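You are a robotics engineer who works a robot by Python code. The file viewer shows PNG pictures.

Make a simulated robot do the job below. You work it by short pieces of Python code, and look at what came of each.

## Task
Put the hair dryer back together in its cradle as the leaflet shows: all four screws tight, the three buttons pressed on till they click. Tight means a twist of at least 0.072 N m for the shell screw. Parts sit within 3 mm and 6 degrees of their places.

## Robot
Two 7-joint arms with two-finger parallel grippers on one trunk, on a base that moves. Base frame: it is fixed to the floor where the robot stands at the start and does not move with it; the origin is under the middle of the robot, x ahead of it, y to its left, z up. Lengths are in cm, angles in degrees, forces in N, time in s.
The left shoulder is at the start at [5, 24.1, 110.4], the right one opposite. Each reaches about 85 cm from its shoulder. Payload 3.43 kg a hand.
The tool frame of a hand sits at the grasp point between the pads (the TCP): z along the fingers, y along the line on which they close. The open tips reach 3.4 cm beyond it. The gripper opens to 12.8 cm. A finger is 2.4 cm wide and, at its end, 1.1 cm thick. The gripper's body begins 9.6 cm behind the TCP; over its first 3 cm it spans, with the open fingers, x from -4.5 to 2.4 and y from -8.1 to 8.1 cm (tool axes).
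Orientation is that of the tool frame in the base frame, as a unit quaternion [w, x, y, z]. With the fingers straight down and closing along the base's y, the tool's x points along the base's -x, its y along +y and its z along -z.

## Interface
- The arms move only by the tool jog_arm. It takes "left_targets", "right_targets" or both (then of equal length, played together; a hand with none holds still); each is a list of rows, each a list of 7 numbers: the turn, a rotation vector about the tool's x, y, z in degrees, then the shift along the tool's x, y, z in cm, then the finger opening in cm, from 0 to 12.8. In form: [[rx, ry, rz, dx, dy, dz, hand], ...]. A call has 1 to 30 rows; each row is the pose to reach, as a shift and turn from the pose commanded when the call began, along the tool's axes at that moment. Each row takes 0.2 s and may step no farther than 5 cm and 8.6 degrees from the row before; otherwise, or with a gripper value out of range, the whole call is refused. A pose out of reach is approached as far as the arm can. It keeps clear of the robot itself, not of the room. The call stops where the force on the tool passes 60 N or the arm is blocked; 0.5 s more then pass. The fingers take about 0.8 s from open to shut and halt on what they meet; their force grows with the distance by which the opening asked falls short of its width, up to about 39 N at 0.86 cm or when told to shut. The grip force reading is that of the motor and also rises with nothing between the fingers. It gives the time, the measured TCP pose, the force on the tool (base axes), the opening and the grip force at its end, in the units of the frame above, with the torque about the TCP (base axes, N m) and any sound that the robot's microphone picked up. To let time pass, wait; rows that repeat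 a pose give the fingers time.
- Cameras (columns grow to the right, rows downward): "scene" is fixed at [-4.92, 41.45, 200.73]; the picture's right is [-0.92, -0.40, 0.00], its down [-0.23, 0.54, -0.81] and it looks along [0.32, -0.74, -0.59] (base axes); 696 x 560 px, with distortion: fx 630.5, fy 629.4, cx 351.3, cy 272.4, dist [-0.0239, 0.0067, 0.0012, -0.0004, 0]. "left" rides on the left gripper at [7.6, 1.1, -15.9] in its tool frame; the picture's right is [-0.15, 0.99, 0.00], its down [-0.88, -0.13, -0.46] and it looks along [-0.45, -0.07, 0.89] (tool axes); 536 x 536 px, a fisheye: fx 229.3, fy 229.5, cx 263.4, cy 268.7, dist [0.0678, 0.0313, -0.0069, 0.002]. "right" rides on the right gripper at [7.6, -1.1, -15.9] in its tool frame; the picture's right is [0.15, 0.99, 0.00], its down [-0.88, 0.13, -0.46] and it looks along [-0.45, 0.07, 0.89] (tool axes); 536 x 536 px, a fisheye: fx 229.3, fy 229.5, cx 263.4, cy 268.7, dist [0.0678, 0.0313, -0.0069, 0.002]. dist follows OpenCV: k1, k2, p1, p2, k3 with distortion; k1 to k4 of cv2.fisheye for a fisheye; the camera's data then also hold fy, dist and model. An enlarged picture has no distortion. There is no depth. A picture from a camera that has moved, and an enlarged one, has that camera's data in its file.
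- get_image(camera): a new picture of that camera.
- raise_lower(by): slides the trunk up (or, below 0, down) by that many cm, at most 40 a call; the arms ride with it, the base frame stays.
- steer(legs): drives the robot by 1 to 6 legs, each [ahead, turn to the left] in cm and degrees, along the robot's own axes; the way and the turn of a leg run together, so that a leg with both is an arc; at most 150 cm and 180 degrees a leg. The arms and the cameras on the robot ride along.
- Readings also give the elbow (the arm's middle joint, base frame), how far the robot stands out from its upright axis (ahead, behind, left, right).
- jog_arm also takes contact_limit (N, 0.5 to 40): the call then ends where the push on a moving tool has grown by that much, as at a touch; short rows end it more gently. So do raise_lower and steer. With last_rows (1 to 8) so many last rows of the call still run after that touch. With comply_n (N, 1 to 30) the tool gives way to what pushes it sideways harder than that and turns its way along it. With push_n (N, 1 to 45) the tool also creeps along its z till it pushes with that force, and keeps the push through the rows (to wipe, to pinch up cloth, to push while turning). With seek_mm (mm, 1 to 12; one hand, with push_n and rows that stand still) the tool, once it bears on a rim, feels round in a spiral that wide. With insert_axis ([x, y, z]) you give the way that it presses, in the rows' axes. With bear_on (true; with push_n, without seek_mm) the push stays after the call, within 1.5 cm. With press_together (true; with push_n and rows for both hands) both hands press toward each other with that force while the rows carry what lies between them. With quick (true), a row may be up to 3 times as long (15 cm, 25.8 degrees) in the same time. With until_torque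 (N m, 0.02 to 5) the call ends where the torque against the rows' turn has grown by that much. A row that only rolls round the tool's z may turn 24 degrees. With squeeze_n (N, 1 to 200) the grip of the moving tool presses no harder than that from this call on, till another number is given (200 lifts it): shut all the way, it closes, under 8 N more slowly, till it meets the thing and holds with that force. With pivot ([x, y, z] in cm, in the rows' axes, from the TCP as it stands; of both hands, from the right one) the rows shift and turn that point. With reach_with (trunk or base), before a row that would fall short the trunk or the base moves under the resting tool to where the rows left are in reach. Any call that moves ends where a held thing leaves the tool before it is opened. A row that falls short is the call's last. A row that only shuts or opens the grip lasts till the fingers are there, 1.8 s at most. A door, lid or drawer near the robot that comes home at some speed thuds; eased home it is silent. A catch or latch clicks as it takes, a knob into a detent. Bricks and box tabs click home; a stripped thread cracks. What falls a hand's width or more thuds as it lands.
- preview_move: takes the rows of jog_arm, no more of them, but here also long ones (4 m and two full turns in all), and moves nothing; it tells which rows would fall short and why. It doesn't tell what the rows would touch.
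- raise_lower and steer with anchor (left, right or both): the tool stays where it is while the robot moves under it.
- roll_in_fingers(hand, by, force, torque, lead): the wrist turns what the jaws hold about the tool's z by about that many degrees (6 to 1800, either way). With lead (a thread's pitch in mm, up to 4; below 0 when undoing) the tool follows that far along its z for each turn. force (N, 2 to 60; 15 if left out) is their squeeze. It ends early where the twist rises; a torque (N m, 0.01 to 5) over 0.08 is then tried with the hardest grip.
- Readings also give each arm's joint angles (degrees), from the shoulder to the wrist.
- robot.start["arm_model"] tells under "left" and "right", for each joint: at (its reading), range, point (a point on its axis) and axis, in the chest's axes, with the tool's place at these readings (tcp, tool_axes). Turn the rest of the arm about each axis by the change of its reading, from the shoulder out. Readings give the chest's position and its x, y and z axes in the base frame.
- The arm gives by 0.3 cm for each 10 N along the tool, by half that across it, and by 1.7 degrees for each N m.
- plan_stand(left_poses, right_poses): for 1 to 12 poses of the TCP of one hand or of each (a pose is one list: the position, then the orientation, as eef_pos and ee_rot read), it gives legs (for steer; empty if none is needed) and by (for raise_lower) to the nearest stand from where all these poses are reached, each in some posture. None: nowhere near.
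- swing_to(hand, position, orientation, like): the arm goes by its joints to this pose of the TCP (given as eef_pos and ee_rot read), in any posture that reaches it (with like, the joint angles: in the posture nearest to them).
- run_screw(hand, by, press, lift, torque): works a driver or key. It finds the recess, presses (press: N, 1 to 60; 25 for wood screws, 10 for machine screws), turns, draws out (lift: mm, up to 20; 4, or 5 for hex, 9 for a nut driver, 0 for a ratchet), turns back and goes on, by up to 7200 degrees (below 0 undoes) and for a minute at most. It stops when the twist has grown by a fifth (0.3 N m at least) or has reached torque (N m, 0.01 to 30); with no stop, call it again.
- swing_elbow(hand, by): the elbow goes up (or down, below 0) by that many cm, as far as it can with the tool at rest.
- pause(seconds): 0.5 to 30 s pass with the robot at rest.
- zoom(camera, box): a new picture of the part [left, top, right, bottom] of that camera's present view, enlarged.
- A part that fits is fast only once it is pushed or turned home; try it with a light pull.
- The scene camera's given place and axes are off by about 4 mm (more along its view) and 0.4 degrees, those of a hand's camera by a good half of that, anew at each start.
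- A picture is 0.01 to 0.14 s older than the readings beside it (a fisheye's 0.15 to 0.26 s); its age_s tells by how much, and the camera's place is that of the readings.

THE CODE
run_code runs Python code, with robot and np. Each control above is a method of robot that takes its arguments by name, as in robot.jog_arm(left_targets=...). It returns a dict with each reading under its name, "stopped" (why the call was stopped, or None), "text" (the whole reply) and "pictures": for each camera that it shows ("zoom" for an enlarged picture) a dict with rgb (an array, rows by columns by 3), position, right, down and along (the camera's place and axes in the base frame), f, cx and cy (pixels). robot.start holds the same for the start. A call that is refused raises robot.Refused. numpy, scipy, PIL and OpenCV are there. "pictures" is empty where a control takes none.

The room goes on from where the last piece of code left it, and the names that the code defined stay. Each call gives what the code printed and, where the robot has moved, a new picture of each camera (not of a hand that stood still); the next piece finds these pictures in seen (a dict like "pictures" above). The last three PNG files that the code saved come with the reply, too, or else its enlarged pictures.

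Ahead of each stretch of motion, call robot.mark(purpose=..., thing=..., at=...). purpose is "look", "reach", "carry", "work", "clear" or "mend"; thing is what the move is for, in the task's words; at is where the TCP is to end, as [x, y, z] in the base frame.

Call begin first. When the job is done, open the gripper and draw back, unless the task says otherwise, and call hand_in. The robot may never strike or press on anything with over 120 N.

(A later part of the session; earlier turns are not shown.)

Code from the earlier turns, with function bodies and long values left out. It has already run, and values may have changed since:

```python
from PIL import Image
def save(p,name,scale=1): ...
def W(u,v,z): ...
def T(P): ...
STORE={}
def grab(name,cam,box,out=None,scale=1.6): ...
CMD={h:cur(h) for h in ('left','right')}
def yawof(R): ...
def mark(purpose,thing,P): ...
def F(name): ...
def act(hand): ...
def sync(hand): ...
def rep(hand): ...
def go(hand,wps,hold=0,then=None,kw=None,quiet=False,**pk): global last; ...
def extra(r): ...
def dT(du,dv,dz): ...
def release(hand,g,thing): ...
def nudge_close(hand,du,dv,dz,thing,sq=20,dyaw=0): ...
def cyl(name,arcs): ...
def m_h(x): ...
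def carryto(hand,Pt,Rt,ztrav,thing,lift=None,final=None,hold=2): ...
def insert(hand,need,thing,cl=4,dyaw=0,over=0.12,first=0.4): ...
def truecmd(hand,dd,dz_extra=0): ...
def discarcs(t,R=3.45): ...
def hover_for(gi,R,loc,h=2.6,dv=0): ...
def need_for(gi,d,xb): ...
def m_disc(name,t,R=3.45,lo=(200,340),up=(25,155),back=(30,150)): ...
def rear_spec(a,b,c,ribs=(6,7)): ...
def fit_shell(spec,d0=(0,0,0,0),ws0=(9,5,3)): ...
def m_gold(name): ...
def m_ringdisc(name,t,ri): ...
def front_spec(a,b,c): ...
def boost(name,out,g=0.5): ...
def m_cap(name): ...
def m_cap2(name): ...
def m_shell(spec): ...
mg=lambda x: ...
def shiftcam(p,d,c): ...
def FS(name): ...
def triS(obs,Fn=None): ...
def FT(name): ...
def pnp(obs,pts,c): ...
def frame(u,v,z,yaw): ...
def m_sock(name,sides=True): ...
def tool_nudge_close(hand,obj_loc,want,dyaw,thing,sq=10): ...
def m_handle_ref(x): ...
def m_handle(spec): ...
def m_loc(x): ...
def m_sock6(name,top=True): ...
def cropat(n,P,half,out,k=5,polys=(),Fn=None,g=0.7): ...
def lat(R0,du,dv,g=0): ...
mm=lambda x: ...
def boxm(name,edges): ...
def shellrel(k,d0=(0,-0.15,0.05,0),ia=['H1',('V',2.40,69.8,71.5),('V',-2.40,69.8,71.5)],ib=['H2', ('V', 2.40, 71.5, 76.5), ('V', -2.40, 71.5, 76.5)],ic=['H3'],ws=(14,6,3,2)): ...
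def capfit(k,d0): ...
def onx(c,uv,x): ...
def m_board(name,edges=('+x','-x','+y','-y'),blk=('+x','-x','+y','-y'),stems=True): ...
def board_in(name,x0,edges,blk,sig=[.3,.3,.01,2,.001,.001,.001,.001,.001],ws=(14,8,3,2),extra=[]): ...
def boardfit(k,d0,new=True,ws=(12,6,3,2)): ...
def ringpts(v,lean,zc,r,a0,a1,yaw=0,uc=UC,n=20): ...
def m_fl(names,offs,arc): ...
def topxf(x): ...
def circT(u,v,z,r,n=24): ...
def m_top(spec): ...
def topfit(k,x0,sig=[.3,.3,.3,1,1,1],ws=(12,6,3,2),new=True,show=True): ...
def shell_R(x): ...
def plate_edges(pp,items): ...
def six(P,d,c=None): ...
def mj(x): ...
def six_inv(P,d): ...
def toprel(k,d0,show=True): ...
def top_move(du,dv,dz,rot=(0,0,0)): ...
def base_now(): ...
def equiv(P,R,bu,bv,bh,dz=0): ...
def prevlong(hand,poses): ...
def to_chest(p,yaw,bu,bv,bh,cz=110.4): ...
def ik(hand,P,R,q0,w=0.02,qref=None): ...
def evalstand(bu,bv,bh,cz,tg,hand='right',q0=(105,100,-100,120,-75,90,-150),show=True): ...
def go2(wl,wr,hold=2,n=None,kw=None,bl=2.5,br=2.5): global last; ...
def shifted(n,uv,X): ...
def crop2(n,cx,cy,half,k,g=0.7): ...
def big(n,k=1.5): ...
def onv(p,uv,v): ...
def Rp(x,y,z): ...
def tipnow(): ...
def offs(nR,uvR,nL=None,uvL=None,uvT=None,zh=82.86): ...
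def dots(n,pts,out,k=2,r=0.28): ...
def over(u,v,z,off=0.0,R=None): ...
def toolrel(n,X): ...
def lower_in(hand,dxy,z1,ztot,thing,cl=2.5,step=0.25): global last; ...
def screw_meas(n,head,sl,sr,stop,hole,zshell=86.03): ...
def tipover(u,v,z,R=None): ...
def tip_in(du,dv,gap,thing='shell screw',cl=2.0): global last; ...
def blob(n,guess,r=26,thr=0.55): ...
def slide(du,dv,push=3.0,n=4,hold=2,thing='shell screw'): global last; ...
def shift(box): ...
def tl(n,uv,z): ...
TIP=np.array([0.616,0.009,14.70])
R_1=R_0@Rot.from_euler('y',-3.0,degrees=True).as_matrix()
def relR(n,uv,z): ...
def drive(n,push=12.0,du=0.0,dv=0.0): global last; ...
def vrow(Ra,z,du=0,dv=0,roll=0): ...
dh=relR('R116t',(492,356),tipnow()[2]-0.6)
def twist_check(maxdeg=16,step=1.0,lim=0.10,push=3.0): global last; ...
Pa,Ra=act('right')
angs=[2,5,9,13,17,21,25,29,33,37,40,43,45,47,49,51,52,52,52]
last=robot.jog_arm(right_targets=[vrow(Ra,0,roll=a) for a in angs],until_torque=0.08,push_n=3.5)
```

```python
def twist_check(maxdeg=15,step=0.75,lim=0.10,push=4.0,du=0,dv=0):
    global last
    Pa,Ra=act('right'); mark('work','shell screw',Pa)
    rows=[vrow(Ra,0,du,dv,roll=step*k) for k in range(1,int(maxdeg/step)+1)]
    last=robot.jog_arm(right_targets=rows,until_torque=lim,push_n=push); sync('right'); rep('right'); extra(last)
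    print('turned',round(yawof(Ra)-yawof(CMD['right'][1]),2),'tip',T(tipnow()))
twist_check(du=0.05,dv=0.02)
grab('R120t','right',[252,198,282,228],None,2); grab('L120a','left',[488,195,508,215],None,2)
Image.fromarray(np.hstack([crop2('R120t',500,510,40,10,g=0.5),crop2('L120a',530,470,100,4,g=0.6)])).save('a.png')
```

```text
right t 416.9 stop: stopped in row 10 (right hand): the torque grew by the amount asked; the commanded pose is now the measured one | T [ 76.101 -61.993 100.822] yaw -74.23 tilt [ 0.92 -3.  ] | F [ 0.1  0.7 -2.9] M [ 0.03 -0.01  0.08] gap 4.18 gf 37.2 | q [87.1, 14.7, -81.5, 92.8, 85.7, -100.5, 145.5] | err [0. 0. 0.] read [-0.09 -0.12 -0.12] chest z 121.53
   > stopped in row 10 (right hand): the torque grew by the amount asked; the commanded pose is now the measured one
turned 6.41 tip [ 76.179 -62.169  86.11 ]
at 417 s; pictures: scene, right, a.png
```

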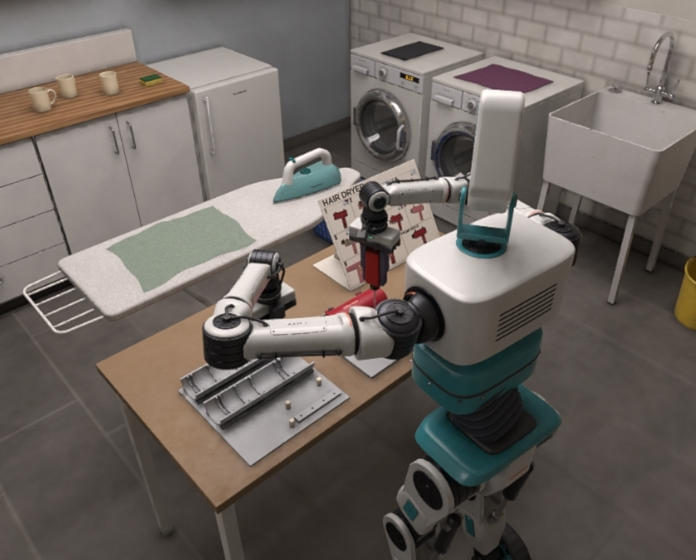

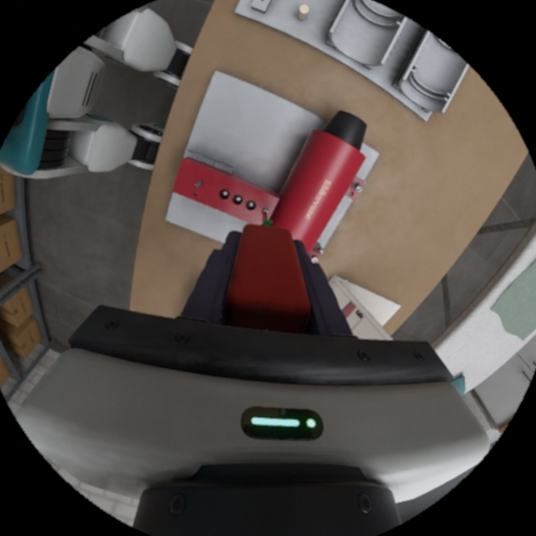

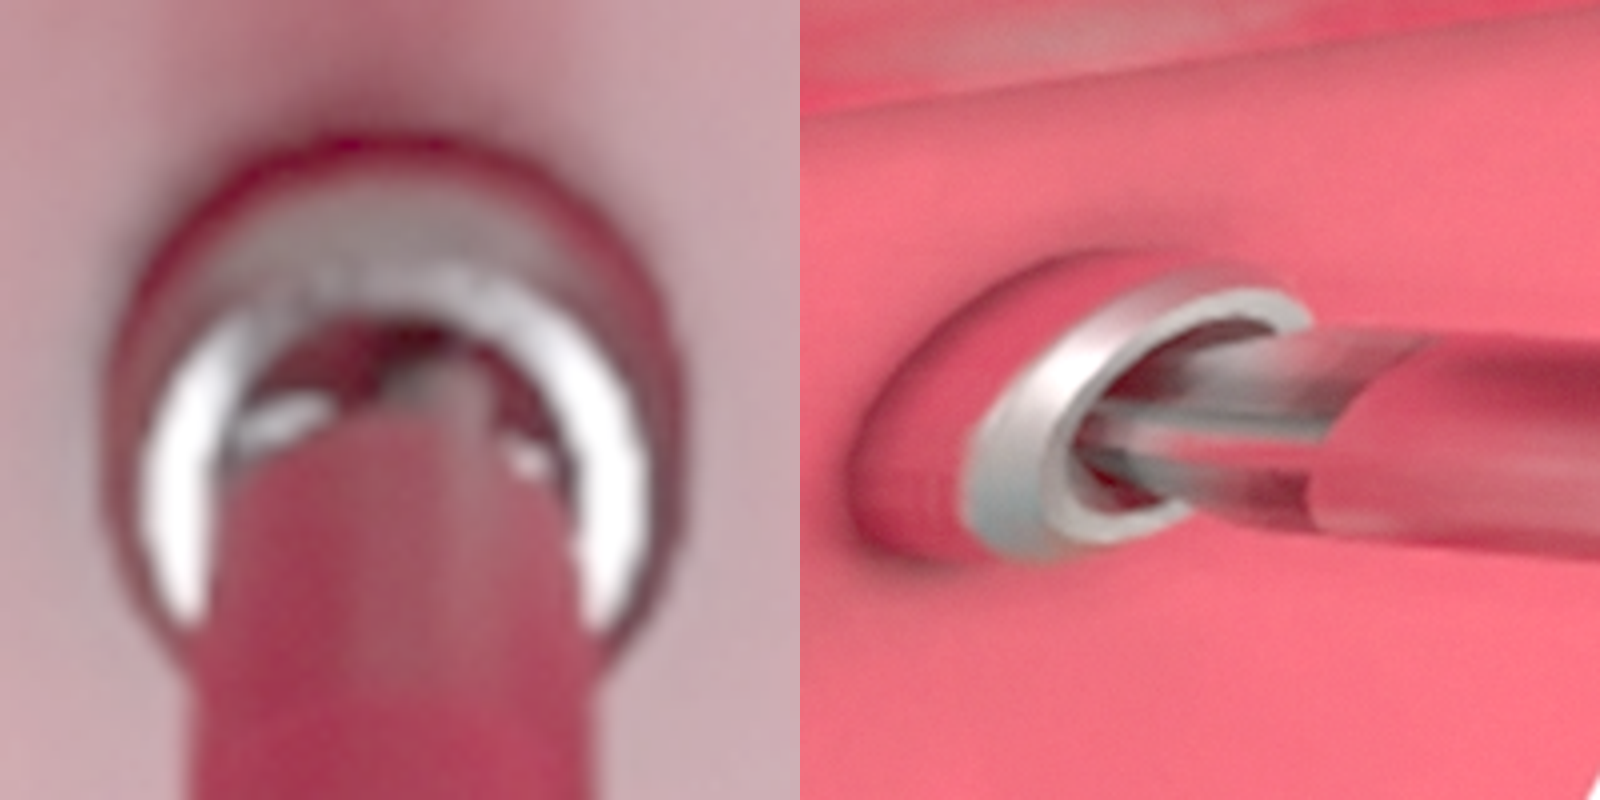

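```python
def withdraw(back=4.0,up=1.5):
    global last
    Pa,Ra=act('right'); mark('clear','shell screw',Pa+dT(0,0,up))
    rows=[vrow(Ra,0,roll=-back*0.5),vrow(Ra,0,roll=-back),vrow(Ra,0.15,roll=-back)]+[vrow(Ra,z,roll=-back) for z in np.arange(0.5,up+0.01,0.5)]
    last=robot.jog_arm(right_targets=rows+[rows[-1]],contact_limit=3.0); sync('right'); rep('right'); extra(last)
    print('went',T(CMD['right'][0]-Pa).round(2),'tip',T(tipnow()))
withdraw()
grab('R121t','right',[235,190,300,255],'a.png',2)
grab('R121b','right',[295,165,385,280],'b.png',2)
grab('L121b','left',[452,118,472,142],None,2); grab('L121c','left',[506,122,526,146],None,2)
Image.fromarray(np.hstack([big('L121b'),big('L121c')])).save('c.png')
```

```text
right t 418.3 stop: stopped in row 5 (right hand): the force on the tool changed by as much as was asked; the commanded pose now lies on the row's line, as far along as the tool got | T [ 76.184 -62.152 100.954] yaw -70.55 tilt [ 0.84 -2.71] | F [ 0.2  0.8 -2.3] M [0.01 0.02 0.01] gap 4.18 gf 36.3 | q [87.0, 14.9, -81.2, 92.7, 85.8, -100.5, 141.5] | err [0. 0. 0.] read [-0.05 -0.01 -0.2 ] chest z 121.54
   > stopped in row 5 (right hand): the force on the tool changed by as much as was asked; the commanded pose now lies on the row's line, as far along as the tool got
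went [ 0.08 -0.16  0.13] tip [ 76.202 -62.265  86.241]
at 418 s; pictures: scene, right, a.png, b.png, c.png
```

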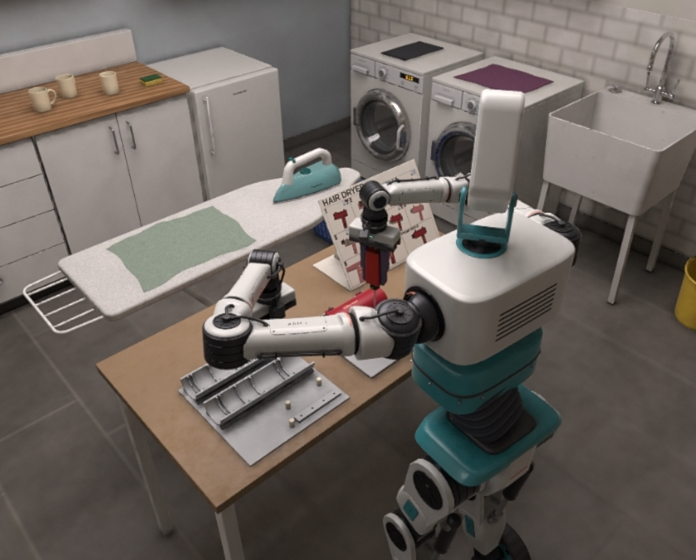

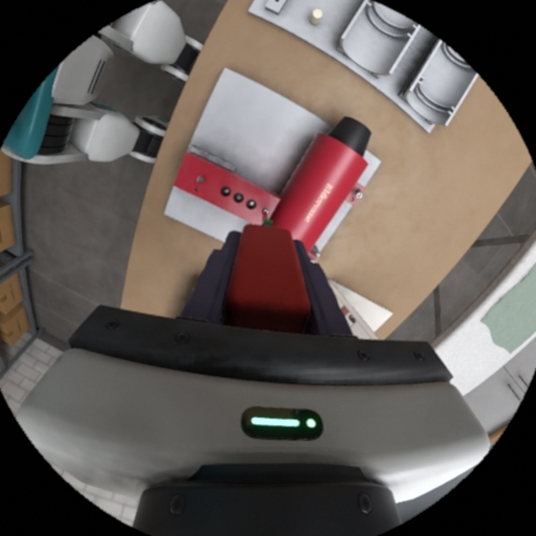

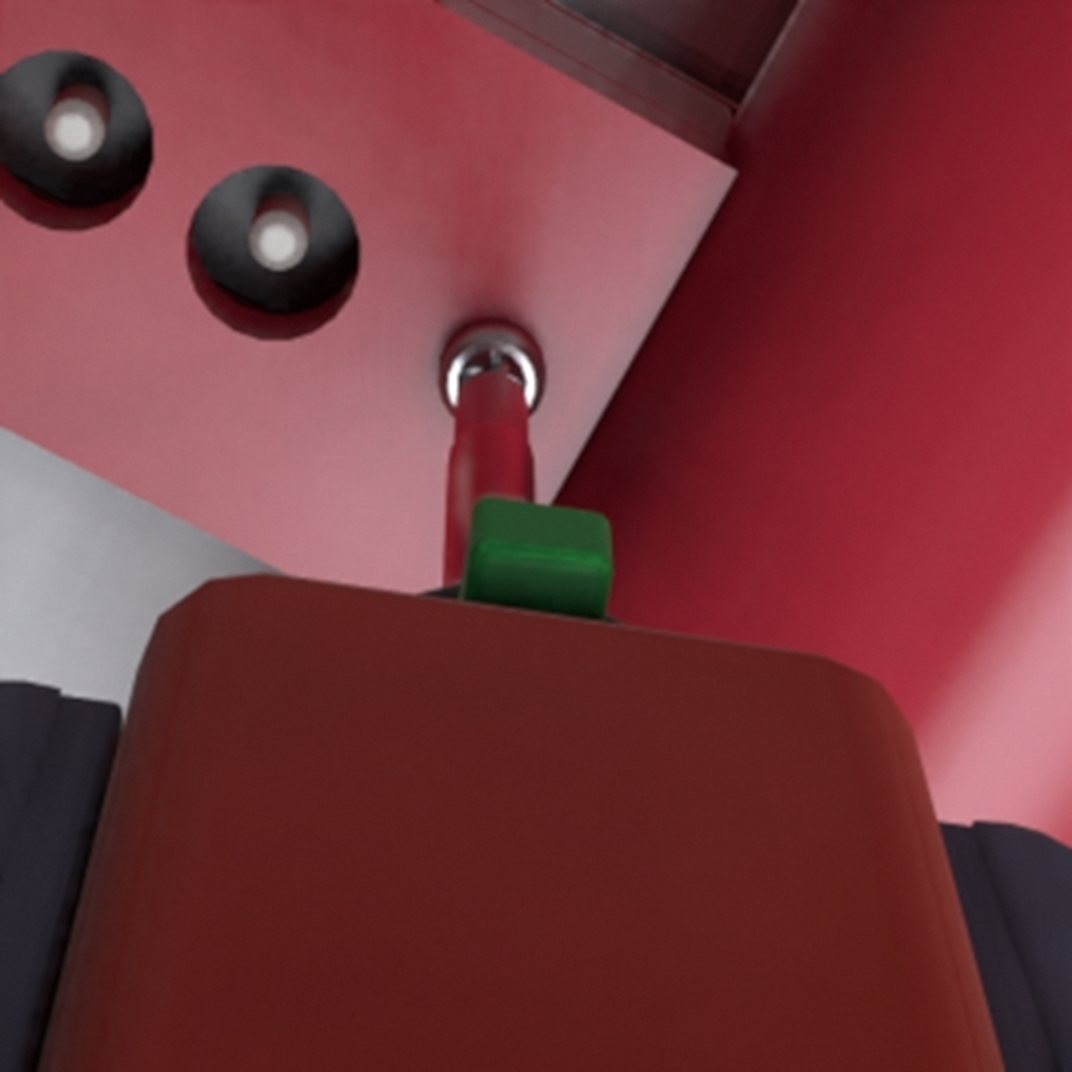

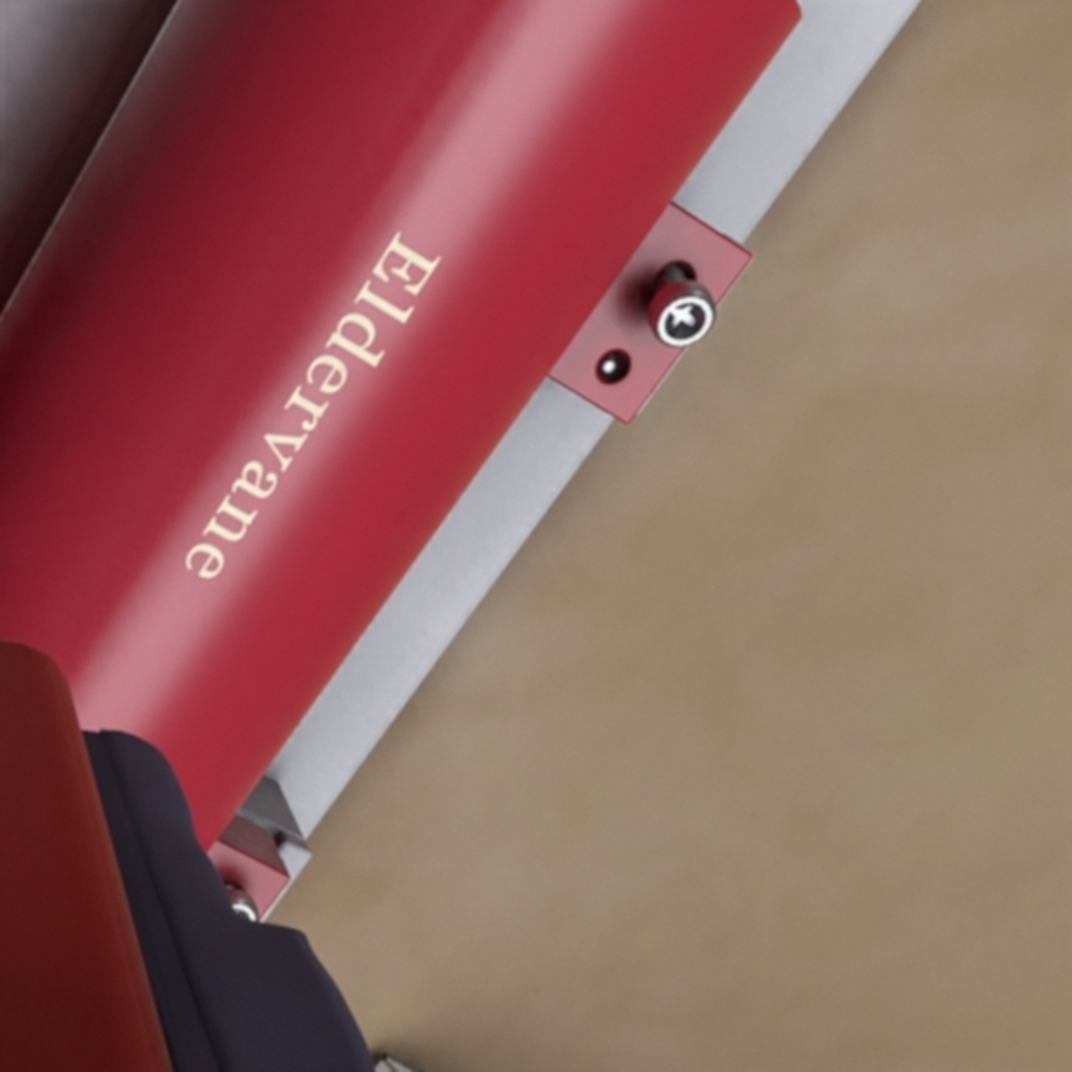

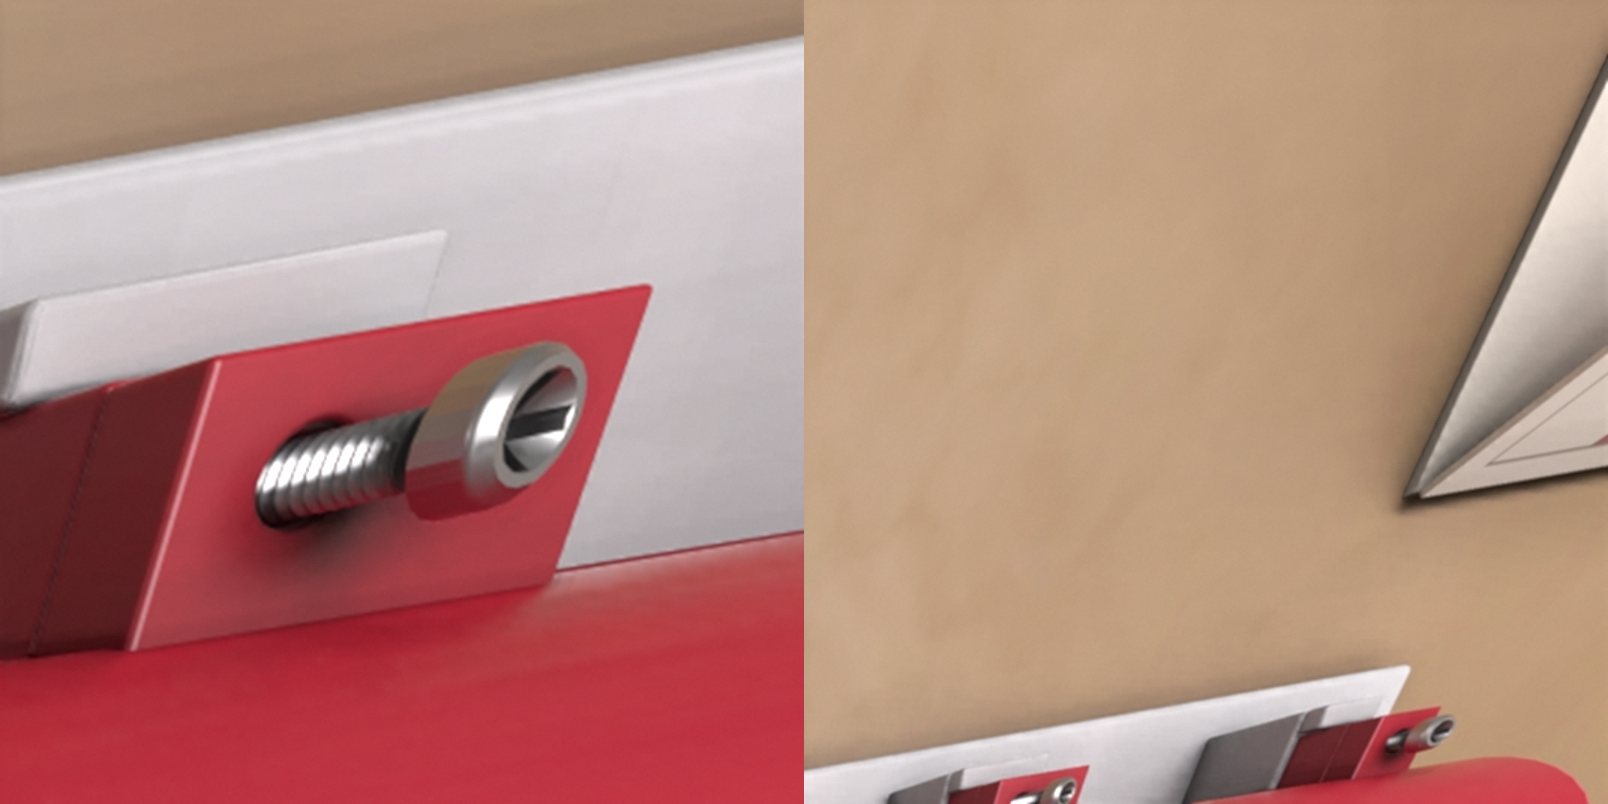

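```python
grab('L122a','left',[488,195,508,215],None,2)
Pa,Ra=act('right'); mark('clear','shell screw',Pa+dT(0,0,0.3))
rows=[vrow(Ra,0,roll=-1.5),vrow(Ra,0.05,roll=-3),vrow(Ra,0.15,roll=-3),vrow(Ra,0.25,roll=-3),vrow(Ra,0.3,roll=-3),vrow(Ra,0.3,roll=-3),vrow(Ra,0.3,roll=-3)]
last=robot.jog_arm(right_targets=rows); sync('right'); rep('right'); extra(last); print('went',T(CMD['right'][0]-Pa).round(2),'tip',T(tipnow()))
grab('R122t','right',[252,198,282,228],None,2); grab('L122b','left',[488,195,508,215],None,2)
Image.fromarray(np.hstack([crop2('L122a',530,470,100,4,g=0.6),crop2('L122b',530,470,100,4,g=0.6)])).save('a.png')
Image.fromarray(crop2('R122t',500,510,40,10,g=0.5)).save('b.png')
```

```text
right t 419.8 stop: None | T [ 76.212 -62.107 101.144] yaw -67.69 tilt [ 1.24 -3.06] | F [ 0.8 -0.1 -4.1] M [-0.    0.01 -0.01] gap 4.18 gf 37.1 | q [87.4, 14.7, -81.2, 93.2, 85.6, -100.8, 139.2] | err [0. 0. 0.] read [-0.11  0.08 -0.1 ] chest z 121.54
   > left_mean force: [0.0, -0.15, 0.41]
   > right_mean force: [0.33, -0.11, -2.86]
went [0.03 0.04 0.19] tip [ 76.304 -62.321  86.433]
at 420 s; pictures: scene, a.png, b.png
```

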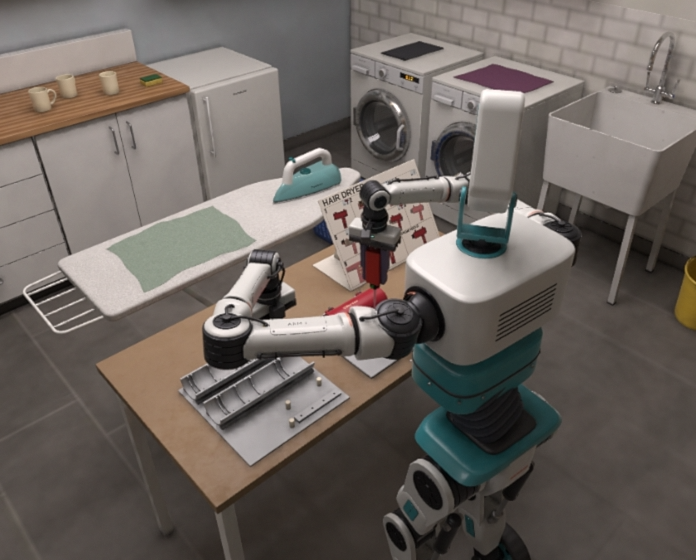

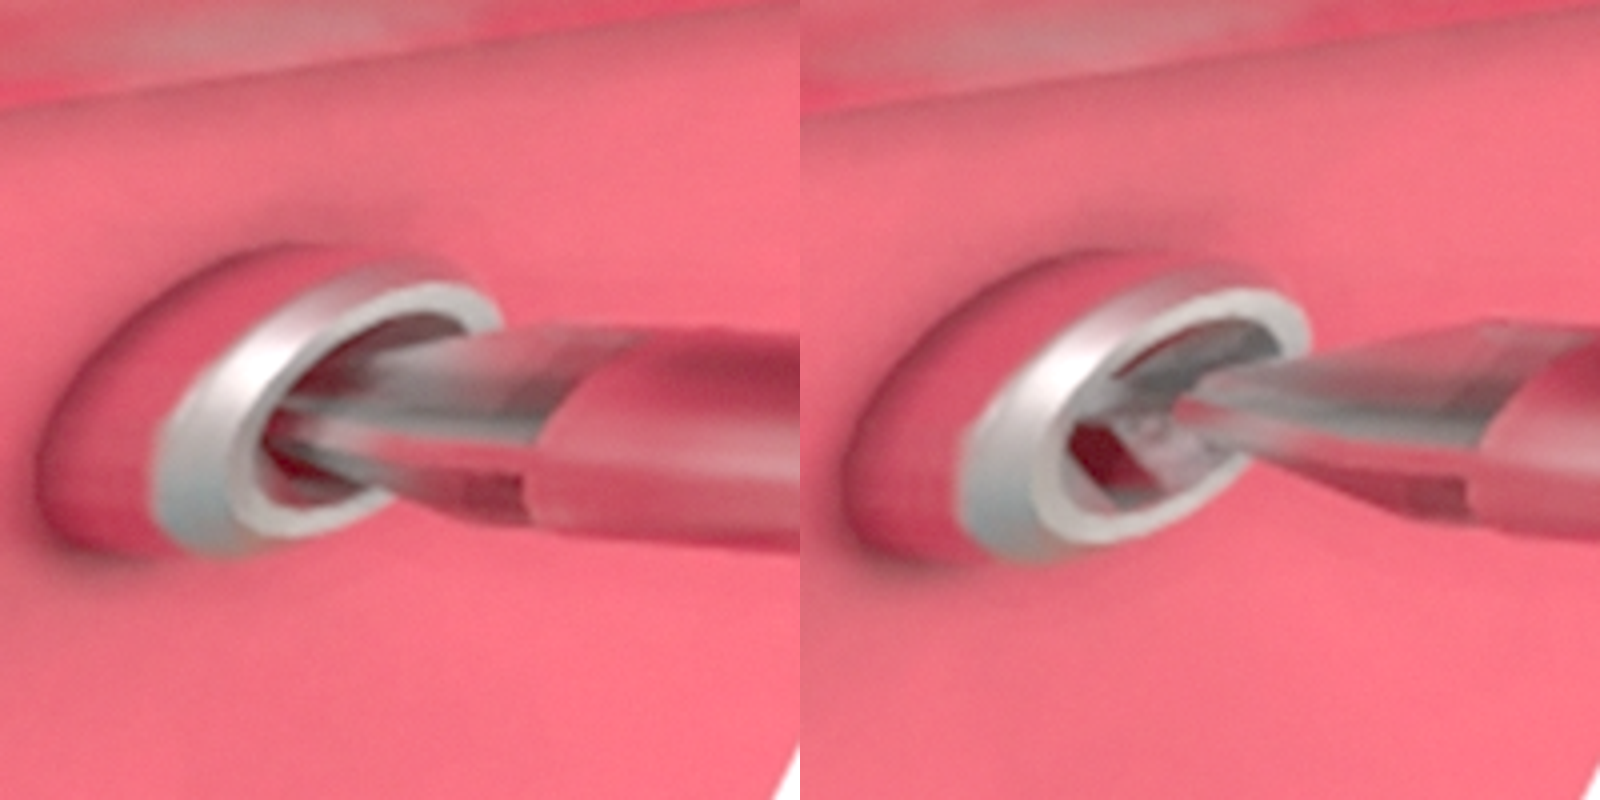

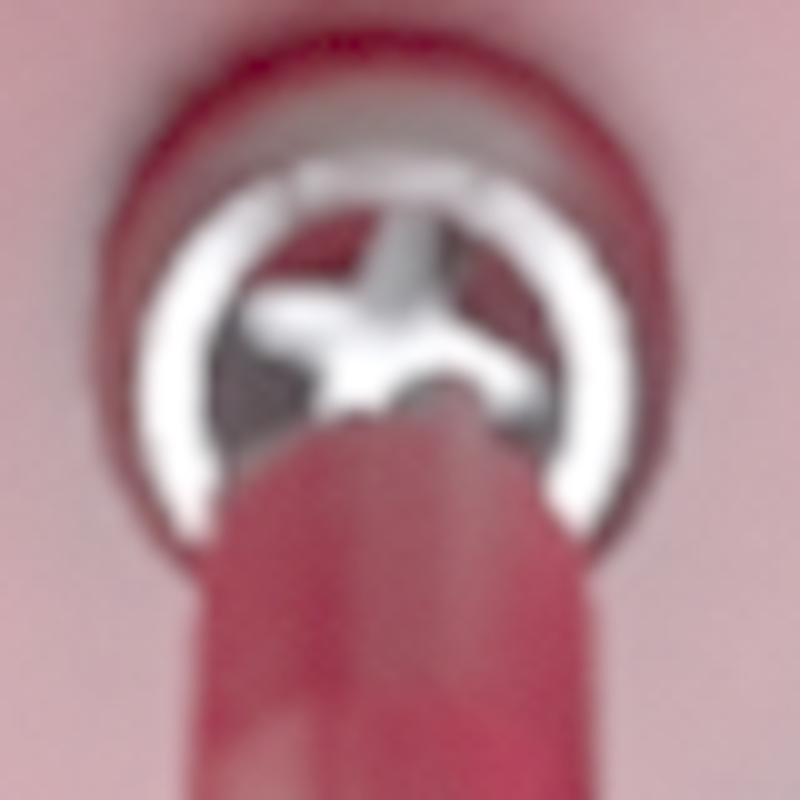

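```python
h4,res=triS([('R121b',686,321),('L121b',720,553)],F); print('head4',h4,res)
o4,res=triS([('R121b',676,277),('L121b',405,630)],F); print('hole4',o4,res)
P0,R0=CMD['right']
Pr=W(h4[0],h4[1],88.0)-R_1@TIP
mark('reach','shell screw',Pr)
go('right',[(P0+dT(0,0,2.0),R0,0,1.8),(P0+dT(0,0,5.0),R0,0,3.0),(Pr+dT(0,0,3.4),R_1,0,3.5),(Pr,R_1,0,1.4)],hold=2,blend=1.5)
print('tip',T(tipnow()))
grab('R123t','right',[235,190,300,255],'a.png',2)
grab('L123y','left',[452,118,472,142],'b.png',2)
```

```text
head4 [ 85.569 -53.897  87.295] [0.04 0.04]
hole4 [ 85.536 -53.451  86.218] [0.01 0.01]
right t 423.5 stop: None | T [ 85.362 -53.867 102.757] yaw 0.33 tilt [2.95 0.28] | F [ 0.2 -0.2 -2.7] M [-0.03  0.04 -0.02] gap 4.18 gf 37.3 | q [92.1, -5.6, -83.1, 56.5, 85.7, -94.8, 55.4] | err [-0.05  0.04  0.05] read [ 0.2   0.1  -0.13] chest z 121.51
   > left_mean force: [0.18, 0.05, -0.18]
   > right_mean force: [0.38, 0.13, -3.36]
tip [ 85.502 -53.79   88.045]
at 424 s; pictures: scene, right, a.png, b.png
```

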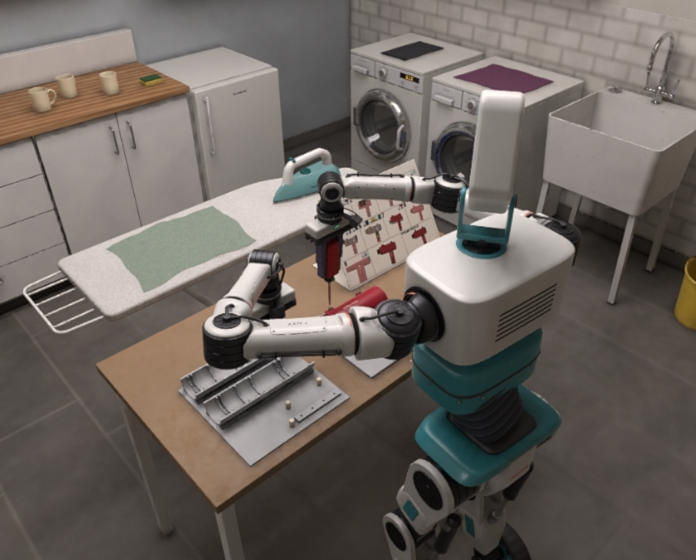

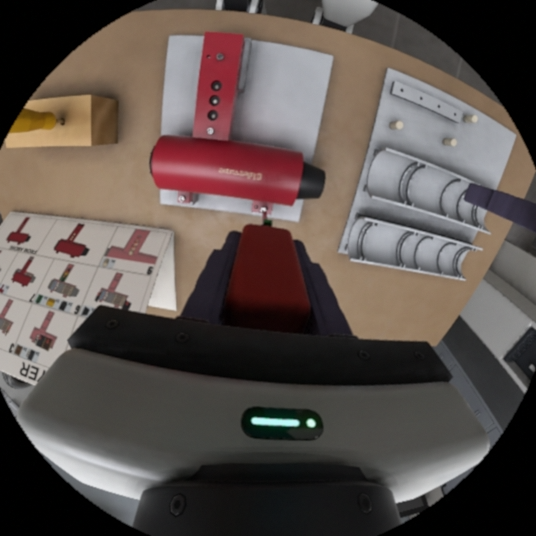

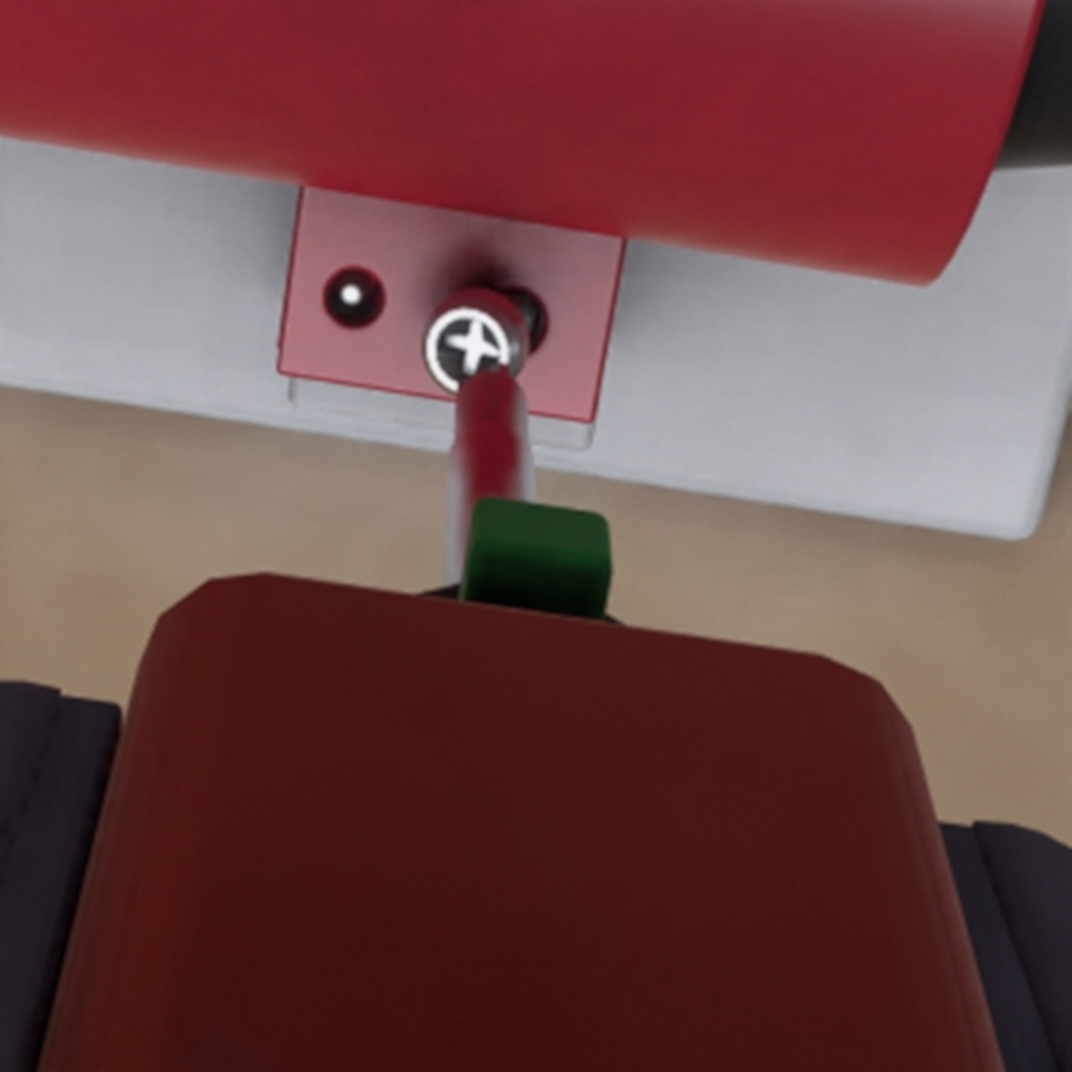

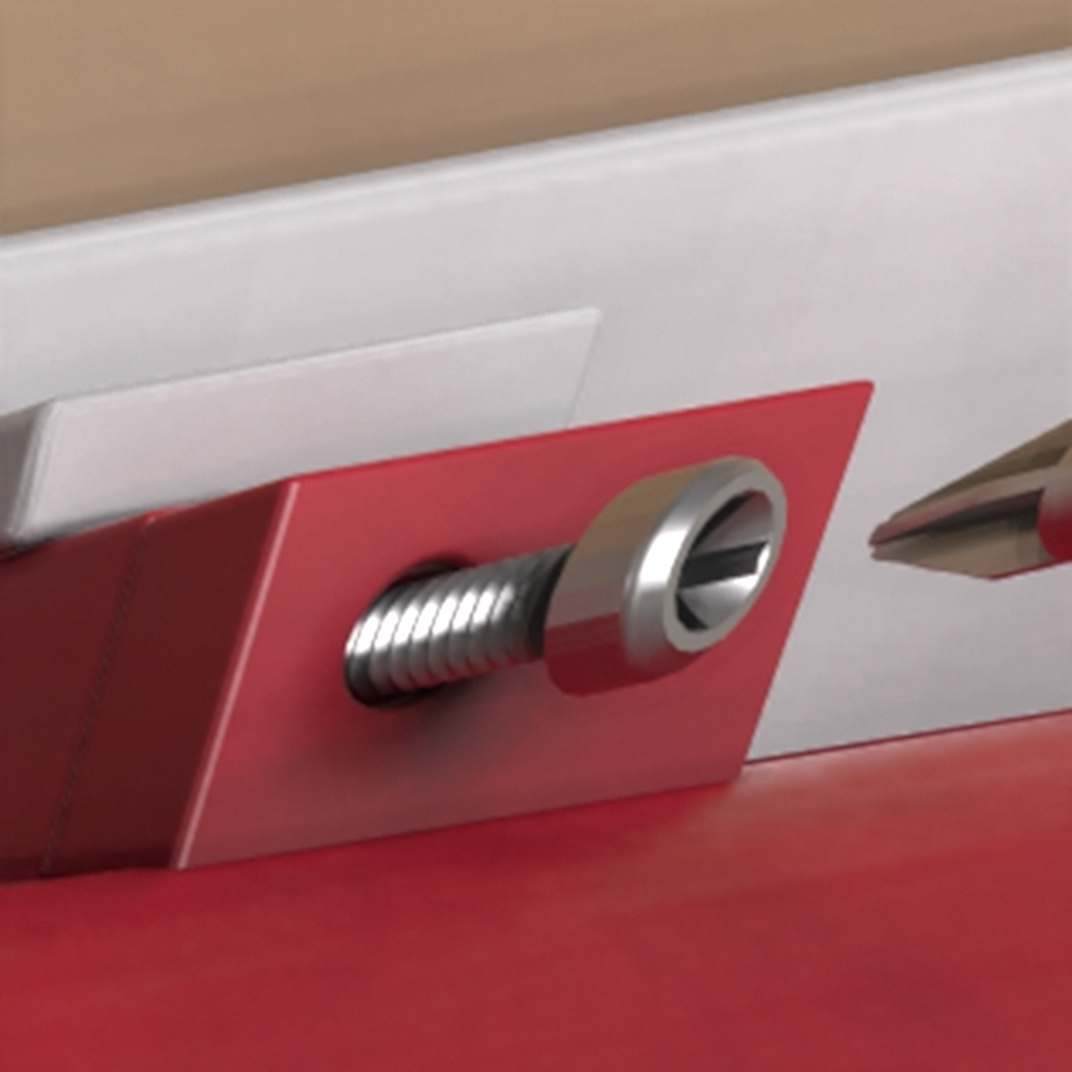

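```python
Xh,_=triS([('R123t',467,350),('L123y',725,560)],F); Xt,_=triS([('R123t',494,388),('L123y',870,547)],F); print(Xh,Xt,Xh-Xt)
gap=Xt[2]-Xh[2]; tz=tipnow()[2]
dh=relR('R123t',(467,350),tz-gap); dH=relR('R123t',(354,296),tz-gap-1.08)+[-0.02,1.399]; print('head',dh,'hole',dH,'gap',gap)
tip_in(0.7*dh[0],0.7*dh[1]+0.02,gap)
grab('R124t','right',[235,190,300,255],'a.png',2)
grab('L124y','left',[452,118,472,142],'b.png',2)
```

```text
[ 85.541 -54.028  87.216] [ 85.484 -53.783  88.161] [ 0.057 -0.245 -0.945]
head [ 0.057 -0.235] hole [0.023 0.148] gap 0.9451270230113806
right t 425.7 stop: stopped in row 8 (right hand): the force on the tool changed by as much as was asked; the commanded pose now lies on the row's line, as far along as the tool got | T [ 85.375 -53.985 101.708] yaw 0.28 tilt [2.96 0.22] | F [ 0.1  0.1 -2.5] M [-0.01 -0.01 -0.02] gap 4.18 gf 37.6 | q [90.9, -5.0, -83.5, 57.4, 84.9, -94.0, 55.7] | err [0. 0. 0.] read [-0.07  0.01 -0.15] chest z 121.51
   > stopped in row 8 (right hand): the force on the tool changed by as much as was asked; the commanded pose now lies on the row's line, as far along as the tool got
went [ 0.01 -0.12 -1.05] tip [ 85.519 -53.923  86.996]
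at 426 s; pictures: scene, right, a.png, b.png
```

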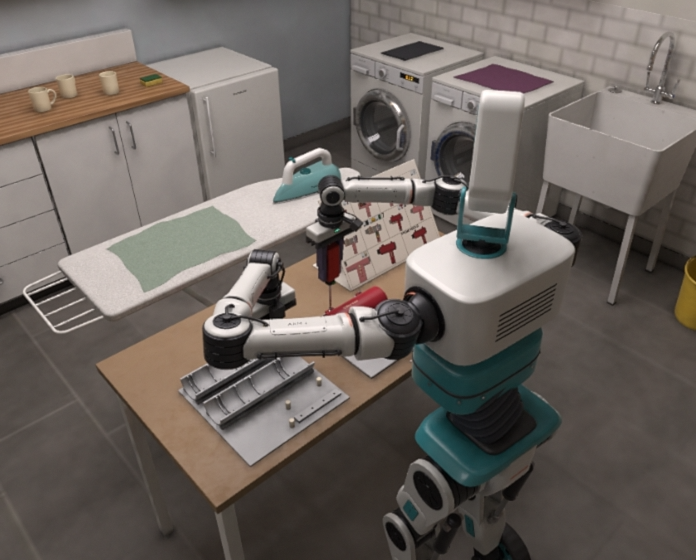

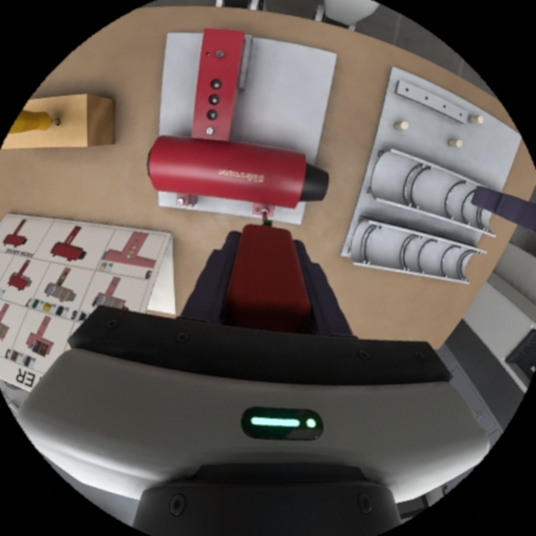

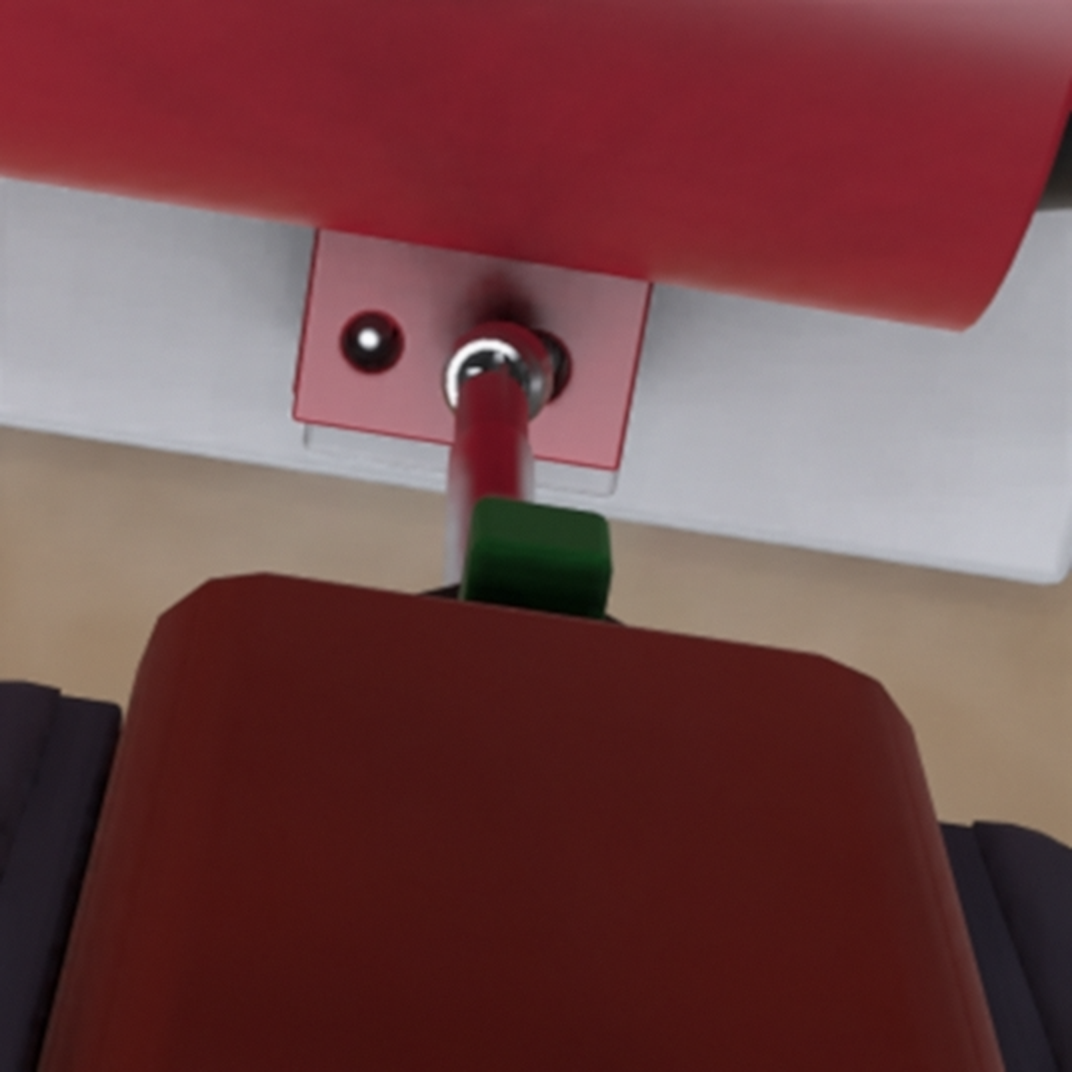

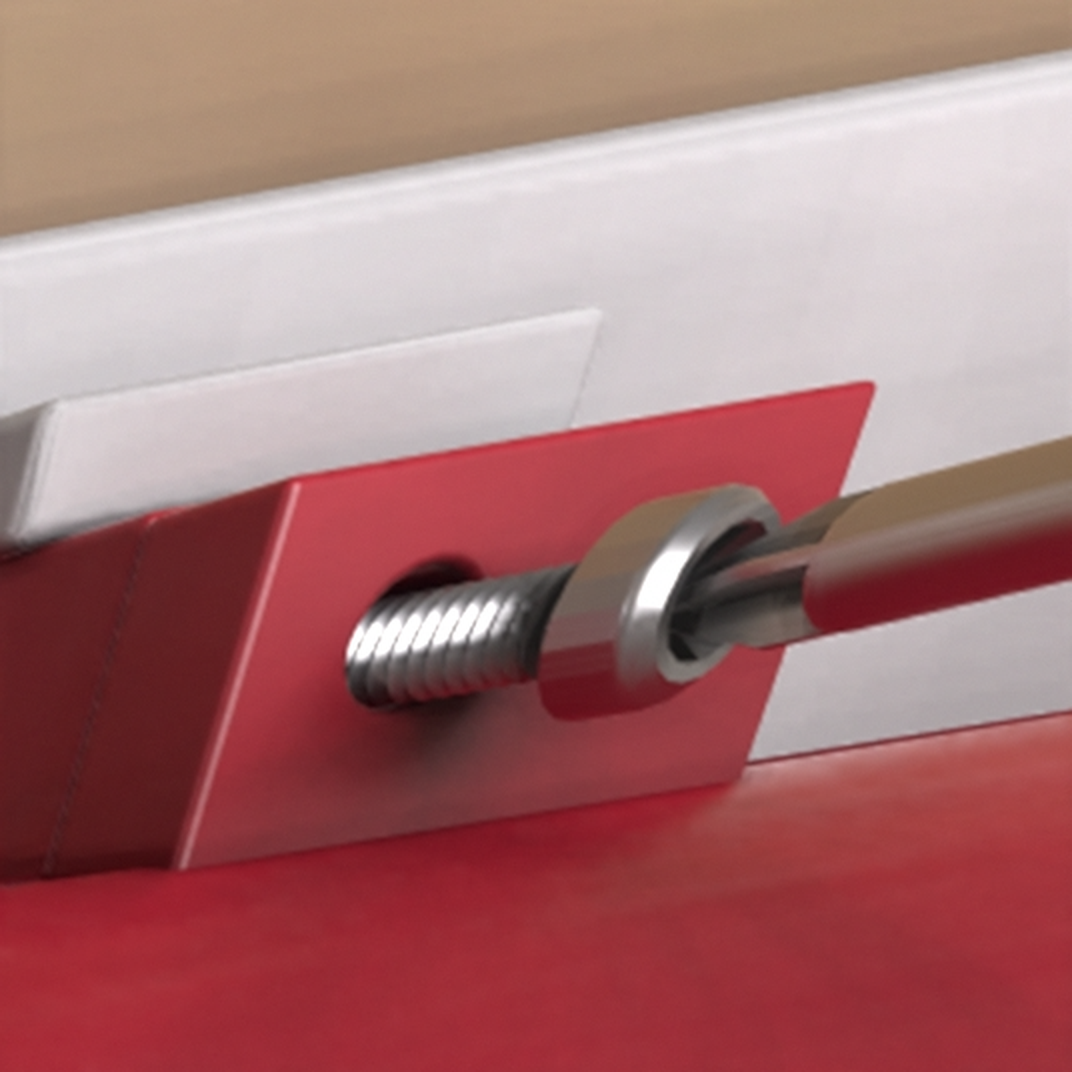

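```python
pp=blob('R124t',(372,342),r=30); d=relR('R124t',pp,tipnow()[2]-0.9)+[-0.02,1.399]; print(pp,d)
slide(d[0]*1.0,d[1]*1.1,push=1.5,n=4,hold=3)
grab('R125t','right',[235,190,300,255],'a.png',2)
grab('L125y','left',[452,118,472,142],'b.png',2)
pp=blob('R125t',(335,325),r=30); d=relR('R125t',pp,tipnow()[2]-0.95)+[-0.02,1.399]; print(pp,d)
```

```text
[371.549 342.502] [0.087 0.349]
right t 427.4 stop: None | T [ 85.329 -53.597 101.707] yaw 0.31 tilt [3.17 0.11] | F [ 1.1 -0.5 -1.2] M [-0.06 -0.04 -0.01] gap 4.18 gf 36.9 | q [91.0, -5.9, -83.5, 56.7, 84.8, -94.1, 55.7] | err [0. 0. 0.] read [ 0.02  0.04 -0.09] chest z 121.51
   > left_mean force: [0.07, -0.14, 0.26]
   > right_mean force: [0.13, -0.29, -0.63]
went [-0.05  0.39 -0.  ] tip [ 85.528 -53.563  86.996]
[334.798 328.879] [0.036 0.023]
at 427 s; pictures: scene, right, a.png, b.png
```

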